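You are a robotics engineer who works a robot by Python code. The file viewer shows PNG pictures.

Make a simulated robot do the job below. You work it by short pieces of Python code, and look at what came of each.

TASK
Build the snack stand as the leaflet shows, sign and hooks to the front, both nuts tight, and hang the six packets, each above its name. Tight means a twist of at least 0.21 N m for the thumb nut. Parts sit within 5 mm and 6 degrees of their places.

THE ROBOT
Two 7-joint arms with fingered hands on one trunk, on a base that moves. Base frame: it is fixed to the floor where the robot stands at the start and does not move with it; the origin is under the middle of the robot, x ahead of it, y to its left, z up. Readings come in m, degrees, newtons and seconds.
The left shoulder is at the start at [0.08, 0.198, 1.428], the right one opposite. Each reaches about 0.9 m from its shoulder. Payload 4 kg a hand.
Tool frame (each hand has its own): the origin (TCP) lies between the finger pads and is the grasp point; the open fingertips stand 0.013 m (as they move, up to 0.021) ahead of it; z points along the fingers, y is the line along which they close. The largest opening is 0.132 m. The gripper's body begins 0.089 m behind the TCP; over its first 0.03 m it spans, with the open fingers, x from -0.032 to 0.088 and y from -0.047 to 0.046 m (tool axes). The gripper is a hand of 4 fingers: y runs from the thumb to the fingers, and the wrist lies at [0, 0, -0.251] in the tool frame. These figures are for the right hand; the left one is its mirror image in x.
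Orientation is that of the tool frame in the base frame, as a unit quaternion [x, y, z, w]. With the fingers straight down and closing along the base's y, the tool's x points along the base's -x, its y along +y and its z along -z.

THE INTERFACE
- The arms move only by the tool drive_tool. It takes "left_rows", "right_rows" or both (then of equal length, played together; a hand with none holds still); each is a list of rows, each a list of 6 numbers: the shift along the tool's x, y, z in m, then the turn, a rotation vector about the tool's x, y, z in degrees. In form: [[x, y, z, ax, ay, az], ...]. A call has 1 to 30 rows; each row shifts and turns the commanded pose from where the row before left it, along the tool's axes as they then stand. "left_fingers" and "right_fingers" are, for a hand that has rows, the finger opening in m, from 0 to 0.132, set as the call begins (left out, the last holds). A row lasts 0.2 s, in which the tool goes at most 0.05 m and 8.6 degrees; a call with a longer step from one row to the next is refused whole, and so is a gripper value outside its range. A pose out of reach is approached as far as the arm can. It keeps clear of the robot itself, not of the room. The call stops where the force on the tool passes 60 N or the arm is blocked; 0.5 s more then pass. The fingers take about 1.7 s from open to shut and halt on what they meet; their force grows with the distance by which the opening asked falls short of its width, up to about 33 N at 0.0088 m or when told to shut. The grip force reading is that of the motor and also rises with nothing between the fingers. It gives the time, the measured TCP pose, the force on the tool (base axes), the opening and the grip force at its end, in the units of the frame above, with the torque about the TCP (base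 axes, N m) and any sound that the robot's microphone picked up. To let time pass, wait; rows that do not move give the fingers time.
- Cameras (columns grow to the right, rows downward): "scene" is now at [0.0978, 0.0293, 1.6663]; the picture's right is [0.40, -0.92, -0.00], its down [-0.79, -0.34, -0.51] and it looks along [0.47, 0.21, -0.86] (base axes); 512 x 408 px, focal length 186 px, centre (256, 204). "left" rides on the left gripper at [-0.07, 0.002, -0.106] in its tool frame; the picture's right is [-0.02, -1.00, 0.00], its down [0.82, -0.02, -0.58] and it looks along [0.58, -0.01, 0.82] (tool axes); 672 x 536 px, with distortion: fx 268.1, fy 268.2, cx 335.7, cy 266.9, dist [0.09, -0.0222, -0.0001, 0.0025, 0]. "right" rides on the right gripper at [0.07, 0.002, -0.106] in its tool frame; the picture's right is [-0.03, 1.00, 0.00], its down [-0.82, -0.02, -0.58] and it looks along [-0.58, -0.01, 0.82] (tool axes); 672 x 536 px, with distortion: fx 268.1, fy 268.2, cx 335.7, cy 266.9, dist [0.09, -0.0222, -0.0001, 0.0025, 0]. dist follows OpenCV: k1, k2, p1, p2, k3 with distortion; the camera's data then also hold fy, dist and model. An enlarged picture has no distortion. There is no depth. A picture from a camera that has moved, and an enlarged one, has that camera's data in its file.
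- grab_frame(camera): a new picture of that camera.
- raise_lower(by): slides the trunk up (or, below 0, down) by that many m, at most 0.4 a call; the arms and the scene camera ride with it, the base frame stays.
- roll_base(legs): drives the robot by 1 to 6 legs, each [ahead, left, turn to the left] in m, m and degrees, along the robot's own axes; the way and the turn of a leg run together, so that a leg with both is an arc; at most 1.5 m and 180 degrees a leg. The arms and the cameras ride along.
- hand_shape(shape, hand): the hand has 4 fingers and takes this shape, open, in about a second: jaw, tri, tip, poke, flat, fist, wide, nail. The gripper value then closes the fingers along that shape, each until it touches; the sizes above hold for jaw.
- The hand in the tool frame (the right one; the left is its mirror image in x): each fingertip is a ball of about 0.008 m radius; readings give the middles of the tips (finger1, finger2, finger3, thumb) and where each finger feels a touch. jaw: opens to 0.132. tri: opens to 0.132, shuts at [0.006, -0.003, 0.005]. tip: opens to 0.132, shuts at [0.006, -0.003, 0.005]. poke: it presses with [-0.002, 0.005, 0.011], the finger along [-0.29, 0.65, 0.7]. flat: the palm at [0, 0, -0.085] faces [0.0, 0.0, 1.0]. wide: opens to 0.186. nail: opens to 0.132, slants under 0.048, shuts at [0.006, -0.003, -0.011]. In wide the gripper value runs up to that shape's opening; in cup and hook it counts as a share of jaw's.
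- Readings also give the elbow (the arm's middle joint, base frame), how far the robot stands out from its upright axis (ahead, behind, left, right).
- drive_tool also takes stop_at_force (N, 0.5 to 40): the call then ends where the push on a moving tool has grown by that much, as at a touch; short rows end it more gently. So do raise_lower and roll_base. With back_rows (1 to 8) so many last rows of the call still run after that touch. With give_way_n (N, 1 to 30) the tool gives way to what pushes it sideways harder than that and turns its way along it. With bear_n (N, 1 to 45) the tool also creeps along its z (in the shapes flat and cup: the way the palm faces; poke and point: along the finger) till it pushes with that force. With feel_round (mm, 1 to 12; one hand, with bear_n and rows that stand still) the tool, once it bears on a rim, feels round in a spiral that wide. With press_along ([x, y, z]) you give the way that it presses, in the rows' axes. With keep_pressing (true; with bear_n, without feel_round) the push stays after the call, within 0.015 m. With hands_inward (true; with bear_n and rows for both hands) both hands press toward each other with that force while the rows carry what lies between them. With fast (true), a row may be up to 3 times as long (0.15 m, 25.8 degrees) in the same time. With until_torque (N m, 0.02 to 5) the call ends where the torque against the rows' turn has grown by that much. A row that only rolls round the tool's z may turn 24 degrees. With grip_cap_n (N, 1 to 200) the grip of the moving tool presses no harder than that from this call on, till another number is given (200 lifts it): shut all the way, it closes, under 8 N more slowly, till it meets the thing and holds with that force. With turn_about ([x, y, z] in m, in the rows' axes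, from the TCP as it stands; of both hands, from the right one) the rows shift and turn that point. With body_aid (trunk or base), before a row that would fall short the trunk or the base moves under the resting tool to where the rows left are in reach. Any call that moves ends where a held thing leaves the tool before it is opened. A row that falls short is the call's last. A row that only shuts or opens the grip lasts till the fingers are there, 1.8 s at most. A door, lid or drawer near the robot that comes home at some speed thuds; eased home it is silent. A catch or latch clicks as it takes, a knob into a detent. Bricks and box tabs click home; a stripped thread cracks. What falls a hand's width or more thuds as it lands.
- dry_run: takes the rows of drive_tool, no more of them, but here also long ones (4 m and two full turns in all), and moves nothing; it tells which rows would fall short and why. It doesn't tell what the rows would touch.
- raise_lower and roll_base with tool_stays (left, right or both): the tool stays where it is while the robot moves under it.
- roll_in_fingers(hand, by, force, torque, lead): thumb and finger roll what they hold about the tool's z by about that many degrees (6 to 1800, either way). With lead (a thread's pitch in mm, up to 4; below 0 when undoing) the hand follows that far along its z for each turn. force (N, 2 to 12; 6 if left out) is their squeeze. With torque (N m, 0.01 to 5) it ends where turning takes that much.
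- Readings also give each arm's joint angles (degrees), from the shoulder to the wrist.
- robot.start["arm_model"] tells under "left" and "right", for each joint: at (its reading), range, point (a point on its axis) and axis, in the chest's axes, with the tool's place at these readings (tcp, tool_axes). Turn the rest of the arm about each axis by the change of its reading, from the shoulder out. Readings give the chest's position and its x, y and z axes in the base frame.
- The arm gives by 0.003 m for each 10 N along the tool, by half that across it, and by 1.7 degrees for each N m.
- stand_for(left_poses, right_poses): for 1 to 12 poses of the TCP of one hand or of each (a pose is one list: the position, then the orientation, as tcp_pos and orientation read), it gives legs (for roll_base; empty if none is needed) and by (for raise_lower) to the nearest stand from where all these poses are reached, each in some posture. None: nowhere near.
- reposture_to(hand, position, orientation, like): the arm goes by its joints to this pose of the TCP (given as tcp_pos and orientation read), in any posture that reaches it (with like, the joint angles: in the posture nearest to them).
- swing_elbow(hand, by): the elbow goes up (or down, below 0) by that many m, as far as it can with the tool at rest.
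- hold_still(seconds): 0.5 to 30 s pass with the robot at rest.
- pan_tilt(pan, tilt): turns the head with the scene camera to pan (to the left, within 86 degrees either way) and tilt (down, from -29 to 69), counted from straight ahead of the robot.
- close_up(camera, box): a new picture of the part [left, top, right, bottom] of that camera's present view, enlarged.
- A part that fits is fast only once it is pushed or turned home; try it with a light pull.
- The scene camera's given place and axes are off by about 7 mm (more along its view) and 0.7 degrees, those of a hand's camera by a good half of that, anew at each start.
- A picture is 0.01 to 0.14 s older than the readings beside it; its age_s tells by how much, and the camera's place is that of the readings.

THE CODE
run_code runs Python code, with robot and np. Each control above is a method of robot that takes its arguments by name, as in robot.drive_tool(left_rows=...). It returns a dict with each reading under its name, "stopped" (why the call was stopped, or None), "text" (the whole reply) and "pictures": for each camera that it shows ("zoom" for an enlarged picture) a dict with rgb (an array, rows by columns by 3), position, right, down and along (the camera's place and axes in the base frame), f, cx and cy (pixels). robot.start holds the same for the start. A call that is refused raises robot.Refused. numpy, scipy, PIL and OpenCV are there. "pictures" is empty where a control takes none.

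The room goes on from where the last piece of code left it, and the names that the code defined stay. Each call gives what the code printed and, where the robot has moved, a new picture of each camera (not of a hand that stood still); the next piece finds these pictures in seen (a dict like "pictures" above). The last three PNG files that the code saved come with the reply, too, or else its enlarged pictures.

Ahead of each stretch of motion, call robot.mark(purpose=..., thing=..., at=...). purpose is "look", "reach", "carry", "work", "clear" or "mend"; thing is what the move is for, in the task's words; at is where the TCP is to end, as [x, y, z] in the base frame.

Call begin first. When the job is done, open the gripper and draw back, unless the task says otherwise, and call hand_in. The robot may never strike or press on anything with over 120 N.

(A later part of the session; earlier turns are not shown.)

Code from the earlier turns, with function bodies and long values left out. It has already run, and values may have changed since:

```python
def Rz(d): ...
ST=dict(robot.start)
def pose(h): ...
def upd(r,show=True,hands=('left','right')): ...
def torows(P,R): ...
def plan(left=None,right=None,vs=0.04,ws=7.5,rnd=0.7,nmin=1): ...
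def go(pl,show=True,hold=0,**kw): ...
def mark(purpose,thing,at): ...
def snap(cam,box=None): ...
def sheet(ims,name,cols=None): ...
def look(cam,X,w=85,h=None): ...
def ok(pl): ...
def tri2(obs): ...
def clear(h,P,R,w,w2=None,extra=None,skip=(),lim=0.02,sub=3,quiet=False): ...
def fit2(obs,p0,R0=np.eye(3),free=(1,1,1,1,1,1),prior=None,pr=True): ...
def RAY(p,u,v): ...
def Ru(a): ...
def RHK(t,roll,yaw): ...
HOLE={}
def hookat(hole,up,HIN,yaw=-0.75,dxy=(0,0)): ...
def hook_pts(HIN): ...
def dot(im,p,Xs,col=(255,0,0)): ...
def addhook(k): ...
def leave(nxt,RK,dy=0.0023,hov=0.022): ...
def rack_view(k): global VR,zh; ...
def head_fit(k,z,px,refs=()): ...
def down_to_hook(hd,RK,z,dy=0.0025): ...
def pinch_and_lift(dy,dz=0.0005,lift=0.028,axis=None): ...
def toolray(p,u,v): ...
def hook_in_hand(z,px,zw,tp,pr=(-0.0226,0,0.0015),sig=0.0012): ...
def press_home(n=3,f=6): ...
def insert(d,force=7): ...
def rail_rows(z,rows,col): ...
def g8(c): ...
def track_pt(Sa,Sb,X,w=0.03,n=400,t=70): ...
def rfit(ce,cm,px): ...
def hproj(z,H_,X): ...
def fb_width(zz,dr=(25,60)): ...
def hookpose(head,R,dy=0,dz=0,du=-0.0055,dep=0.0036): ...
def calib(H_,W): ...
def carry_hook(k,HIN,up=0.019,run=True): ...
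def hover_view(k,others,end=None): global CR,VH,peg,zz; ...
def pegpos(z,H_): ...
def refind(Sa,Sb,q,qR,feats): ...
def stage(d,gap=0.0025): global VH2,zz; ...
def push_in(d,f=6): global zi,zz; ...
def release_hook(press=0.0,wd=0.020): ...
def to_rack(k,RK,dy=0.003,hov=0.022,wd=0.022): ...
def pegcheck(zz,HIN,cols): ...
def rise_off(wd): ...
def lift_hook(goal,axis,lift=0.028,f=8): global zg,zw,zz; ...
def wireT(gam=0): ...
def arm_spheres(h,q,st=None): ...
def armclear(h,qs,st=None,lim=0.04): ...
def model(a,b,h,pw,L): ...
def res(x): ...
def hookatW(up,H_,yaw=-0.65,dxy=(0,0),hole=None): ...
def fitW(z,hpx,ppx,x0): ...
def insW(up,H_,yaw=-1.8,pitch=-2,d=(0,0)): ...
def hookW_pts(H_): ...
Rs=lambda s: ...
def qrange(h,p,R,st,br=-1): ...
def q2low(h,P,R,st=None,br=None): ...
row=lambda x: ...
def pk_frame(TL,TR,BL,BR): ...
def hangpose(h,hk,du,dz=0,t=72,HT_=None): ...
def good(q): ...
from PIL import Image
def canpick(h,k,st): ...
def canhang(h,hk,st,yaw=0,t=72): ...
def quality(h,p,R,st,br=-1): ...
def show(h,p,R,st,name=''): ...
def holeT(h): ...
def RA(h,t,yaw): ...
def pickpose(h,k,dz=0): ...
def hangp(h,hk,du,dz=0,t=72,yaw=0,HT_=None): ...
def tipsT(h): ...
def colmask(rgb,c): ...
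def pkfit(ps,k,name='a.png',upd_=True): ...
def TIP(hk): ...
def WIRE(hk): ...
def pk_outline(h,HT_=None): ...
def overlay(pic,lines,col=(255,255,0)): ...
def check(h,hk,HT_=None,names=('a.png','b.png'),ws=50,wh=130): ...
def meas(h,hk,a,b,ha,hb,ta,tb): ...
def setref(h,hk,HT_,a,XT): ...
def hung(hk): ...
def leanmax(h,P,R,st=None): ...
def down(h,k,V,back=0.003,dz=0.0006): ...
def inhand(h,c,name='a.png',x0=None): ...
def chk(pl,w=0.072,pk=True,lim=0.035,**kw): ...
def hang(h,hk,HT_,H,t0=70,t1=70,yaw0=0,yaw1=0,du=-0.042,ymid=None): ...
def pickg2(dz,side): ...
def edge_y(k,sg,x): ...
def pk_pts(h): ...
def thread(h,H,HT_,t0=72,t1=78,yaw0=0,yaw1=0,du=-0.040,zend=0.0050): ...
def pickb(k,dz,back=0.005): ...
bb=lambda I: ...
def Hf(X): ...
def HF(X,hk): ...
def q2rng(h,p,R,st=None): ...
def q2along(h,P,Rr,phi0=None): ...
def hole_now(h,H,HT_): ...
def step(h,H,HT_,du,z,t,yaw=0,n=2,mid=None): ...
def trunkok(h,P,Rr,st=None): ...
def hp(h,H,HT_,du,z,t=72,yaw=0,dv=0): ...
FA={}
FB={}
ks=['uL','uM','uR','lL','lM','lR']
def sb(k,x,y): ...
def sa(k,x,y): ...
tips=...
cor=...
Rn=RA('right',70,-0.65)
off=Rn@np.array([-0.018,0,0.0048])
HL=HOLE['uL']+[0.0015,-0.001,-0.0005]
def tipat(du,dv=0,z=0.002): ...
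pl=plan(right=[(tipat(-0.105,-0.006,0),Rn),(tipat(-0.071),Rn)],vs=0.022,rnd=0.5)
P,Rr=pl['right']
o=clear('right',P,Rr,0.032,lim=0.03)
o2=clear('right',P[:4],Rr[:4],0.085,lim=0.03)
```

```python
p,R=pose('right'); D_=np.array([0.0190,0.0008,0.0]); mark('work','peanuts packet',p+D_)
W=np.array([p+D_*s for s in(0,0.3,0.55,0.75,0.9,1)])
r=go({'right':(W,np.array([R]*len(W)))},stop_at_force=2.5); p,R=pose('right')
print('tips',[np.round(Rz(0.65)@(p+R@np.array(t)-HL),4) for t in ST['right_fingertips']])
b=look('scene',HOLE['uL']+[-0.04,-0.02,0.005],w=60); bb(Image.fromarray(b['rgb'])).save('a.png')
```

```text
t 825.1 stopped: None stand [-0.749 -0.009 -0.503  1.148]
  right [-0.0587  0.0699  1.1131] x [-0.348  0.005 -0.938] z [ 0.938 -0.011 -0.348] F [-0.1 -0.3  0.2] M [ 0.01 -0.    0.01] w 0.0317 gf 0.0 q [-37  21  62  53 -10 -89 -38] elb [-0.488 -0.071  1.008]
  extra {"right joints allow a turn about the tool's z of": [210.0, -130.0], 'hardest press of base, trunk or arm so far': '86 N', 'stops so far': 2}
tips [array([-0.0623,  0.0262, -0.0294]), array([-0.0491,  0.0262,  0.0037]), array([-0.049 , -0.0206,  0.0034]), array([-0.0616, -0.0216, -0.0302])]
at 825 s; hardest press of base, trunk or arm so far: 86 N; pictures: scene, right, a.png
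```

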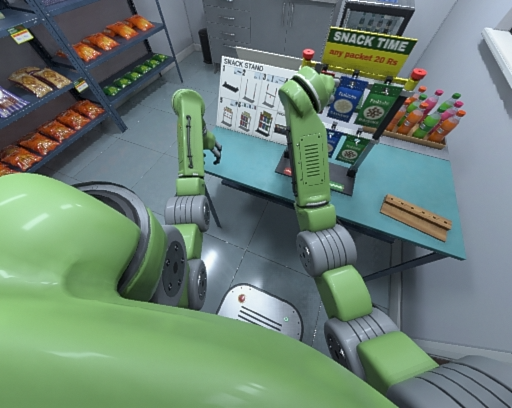

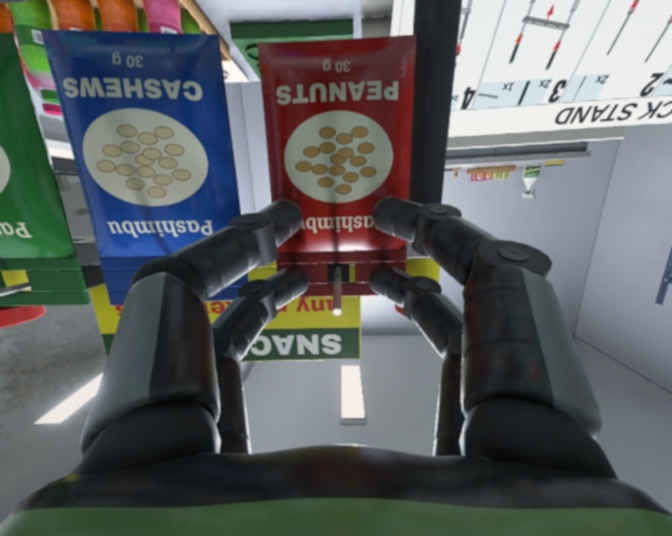

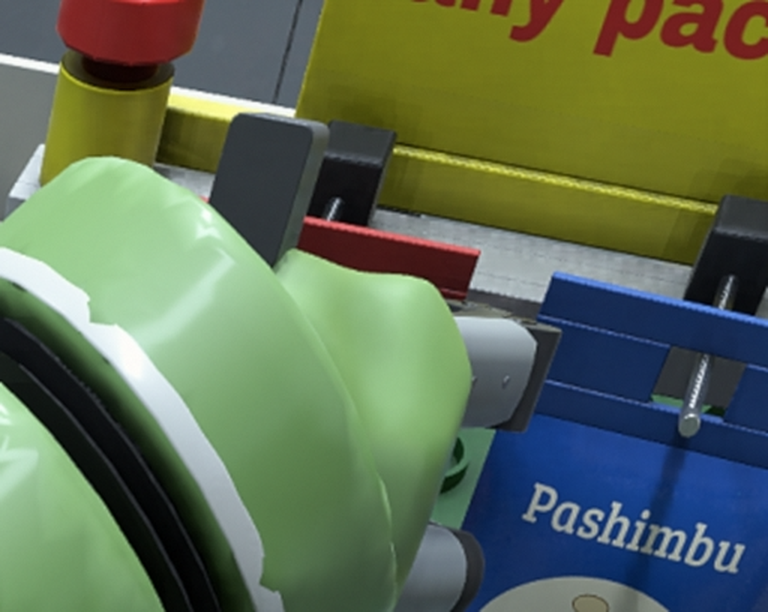

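```python
o,d=RAY(b,479/1.5,252/1.5); print('red corner',HF(o+d*(HOLE['uL'][2]+0.0158-o[2])/d[2],'uL'))
o,d=RAY(b,554/1.5,276/1.5); print('blue corner',HF(o+d*(HOLE['uM'][2]+0.0158-o[2])/d[2],'uM'))
p,R=pose('right'); pf,Rf=np.array([-0.15,-0.33,0.93]),RA('right',28,0)
pl=plan(right=[(p+[-0.062,-0.001,0],R),((-0.16,-0.12,1.03),RA('right',52,2)),(pf,Rf)],vs=0.035,rnd=0.45)
P,Rr=pl['right']; print(np.round(P[:5],3)); clear('right',P[:4],Rr[:4],0.032,lim=0.03,skip=('pkuL',)); o=clear('right',P[3:],Rr[3:],0.1,lim=0.05)
if trunkok('right',P,Rr) and ok(pl) and min([v[0] for v in o.values()]+[1])>0.012:
    mark('clear','peanuts packet',pf); rows=torows(P,Rr)
    r=upd(robot.drive_tool(right_rows=rows[:3]),show=False)
    if not r['stopped']: r=upd(robot.drive_tool(right_rows=rows[3:],left_rows=[[0]*6]*len(rows[3:]),right_fingers=0.1,left_fingers=0.1))
```

```text
red corner [-0.0362 -0.0355  0.0158]
blue corner [-0.0401  0.0356  0.0158]
[[-0.059  0.07   1.113]
 [-0.078  0.07   1.113]
 [-0.11   0.066  1.112]
 [-0.125  0.045  1.103]
 [-0.132  0.015  1.089]]
  clearance: urail 23mm@0.0 [-18  24   5]; wireuL 12mm@0.0 [-18 -24   5]; pkuM 11mm@0.0 [-18 -39 -13]
  clearance: wireuM 32mm@0.0 [-18 -58   5]; wireuL 41mm@0.3 [-18  58   5]
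  q1,lowest q2 [(-37, 14), (-38, 10), (-41, 4), (-39, -4), (-36, -8), (-32, -10), (-27, -15), (-22, -20), (-17, -23), (-11, -22), (-6, -20), (-1, -21), (4, -16), (9, -15), (13, -12), (15, -6), (16, -7)] fine []
t 830.0 stopped: None stand [-0.748 -0.01  -0.503  1.148]
  left [-0.2154  0.4014  0.8409] x [0.917 0.36  0.169] z [ 0.159  0.057 -0.986] F [ 0.3  0.  -0.1] M [0.   0.   0.03] w 0.0981 gf 0.1 q [  26    1   73   45   56 -142  -39] elb [-0.515  0.264  0.968]
  right [-0.151  -0.3304  0.929 ] x [-0.879  0.005 -0.477] z [ 0.477 -0.    -0.879] F [-0.1 -0.9 -0.2] M [0.01 0.02 0.02] w 0.0984 gf 0.0 q [  17   -4   82   51   54 -128  -57] elb [-0.519 -0.255  0.984]
  extra {"left joints allow a turn about the tool's z of": [150.0, -220.0], "right joints allow a turn about the tool's z of": [230.0, -140.0], 'hardest press of base, trunk or arm so far': '86 N', 'stops so far': 2}
at 830 s; hardest press of base, trunk or arm so far: 86 N; pictures: scene, right, left
```

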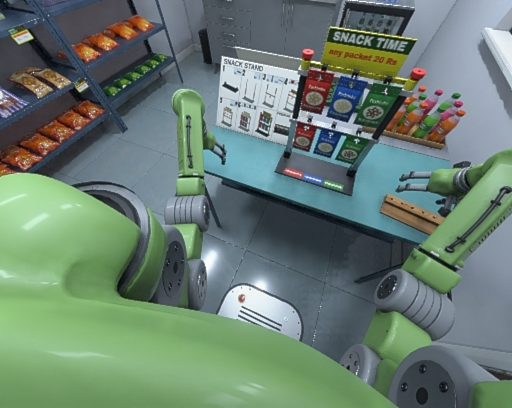

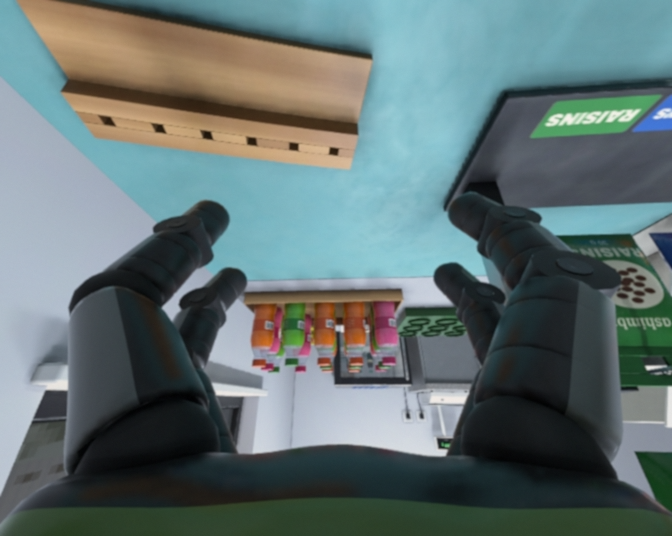

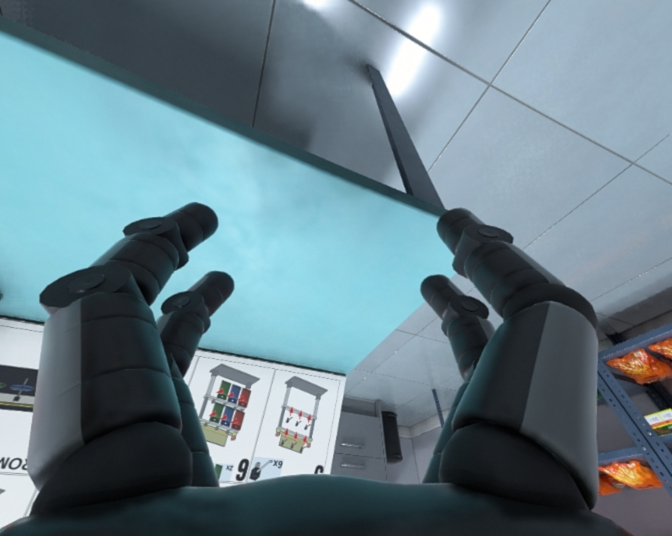

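```python
upd(robot.hold_still(seconds=6),show=False)
Image.fromarray(snap('scene',[215,20,440,200])['rgb']).resize((1280,1020),Image.LANCZOS).save('a.png')
Z=[look('scene',HOLE[k]+[-0.03,0,-0.01],w=w) for k,w in(('uL',55),('uM',55),('uR',60),('lL',42),('lM',42),('lR',45))]
sheet([Image.fromarray(z['rgb']) for z in Z],'b.png',3)
sheet([Image.fromarray(look('scene',X,w=50)['rgb']) for X in([0.001,0.1243,0.78],[-0.06,-0.02,0.77],[-0.003,-0.166,0.78])],'c.png')
```

```text
at 836 s; hardest press of base, trunk or arm so far: 86 N; pictures: scene, a.png, b.png, c.png
```

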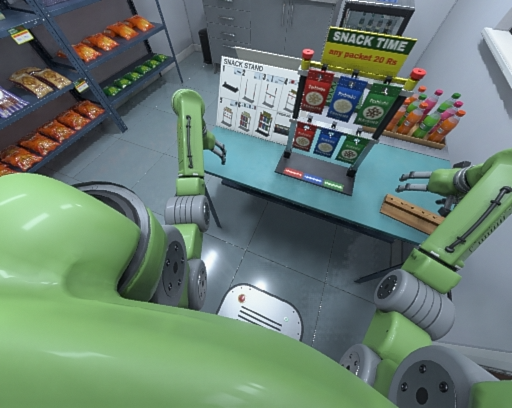

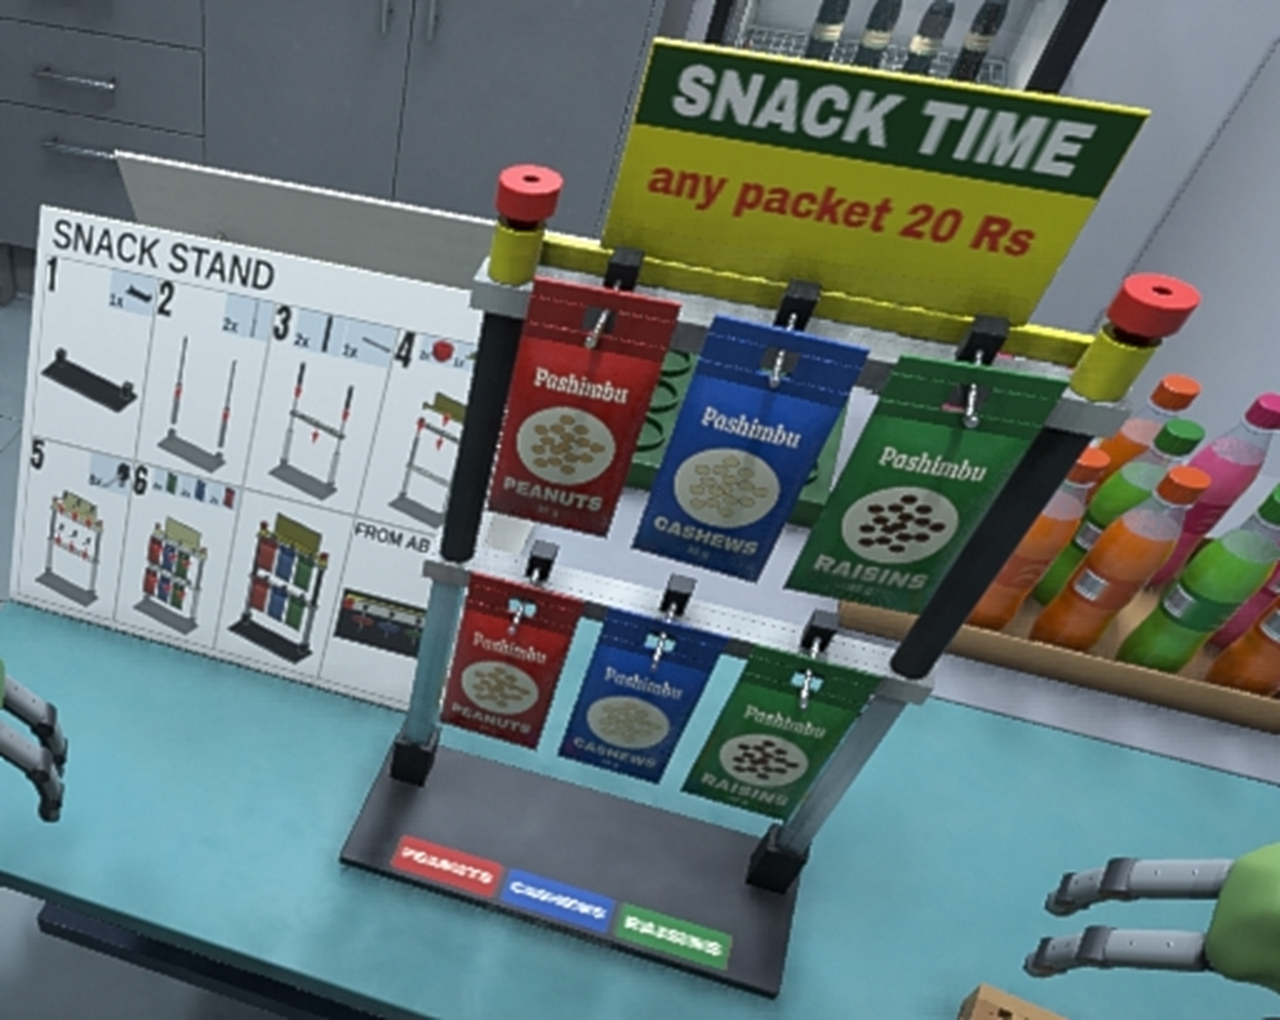

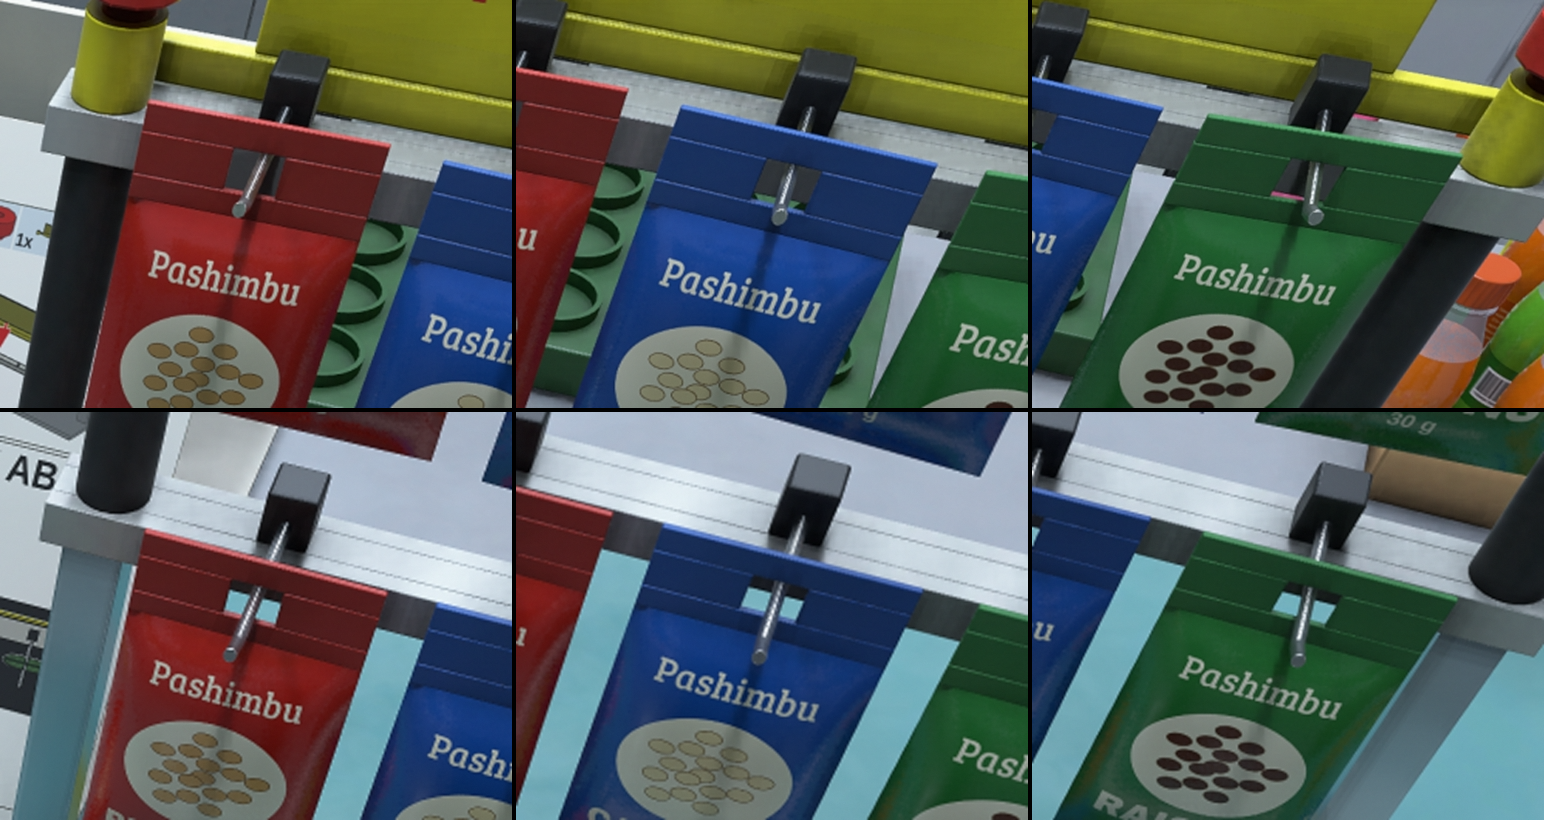

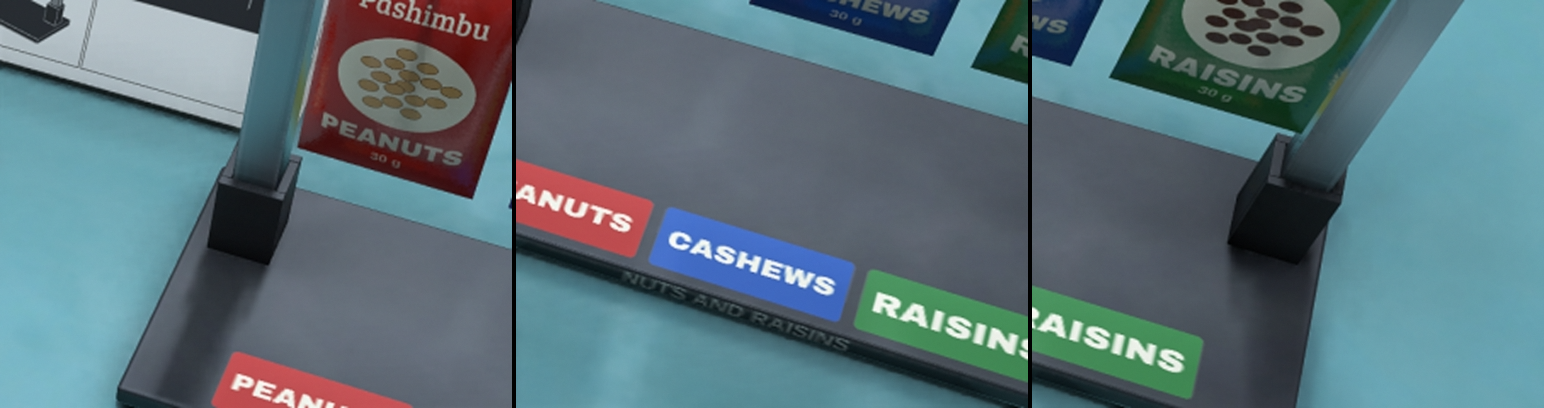

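Request:
hand_in()

```text
Handed in.
```

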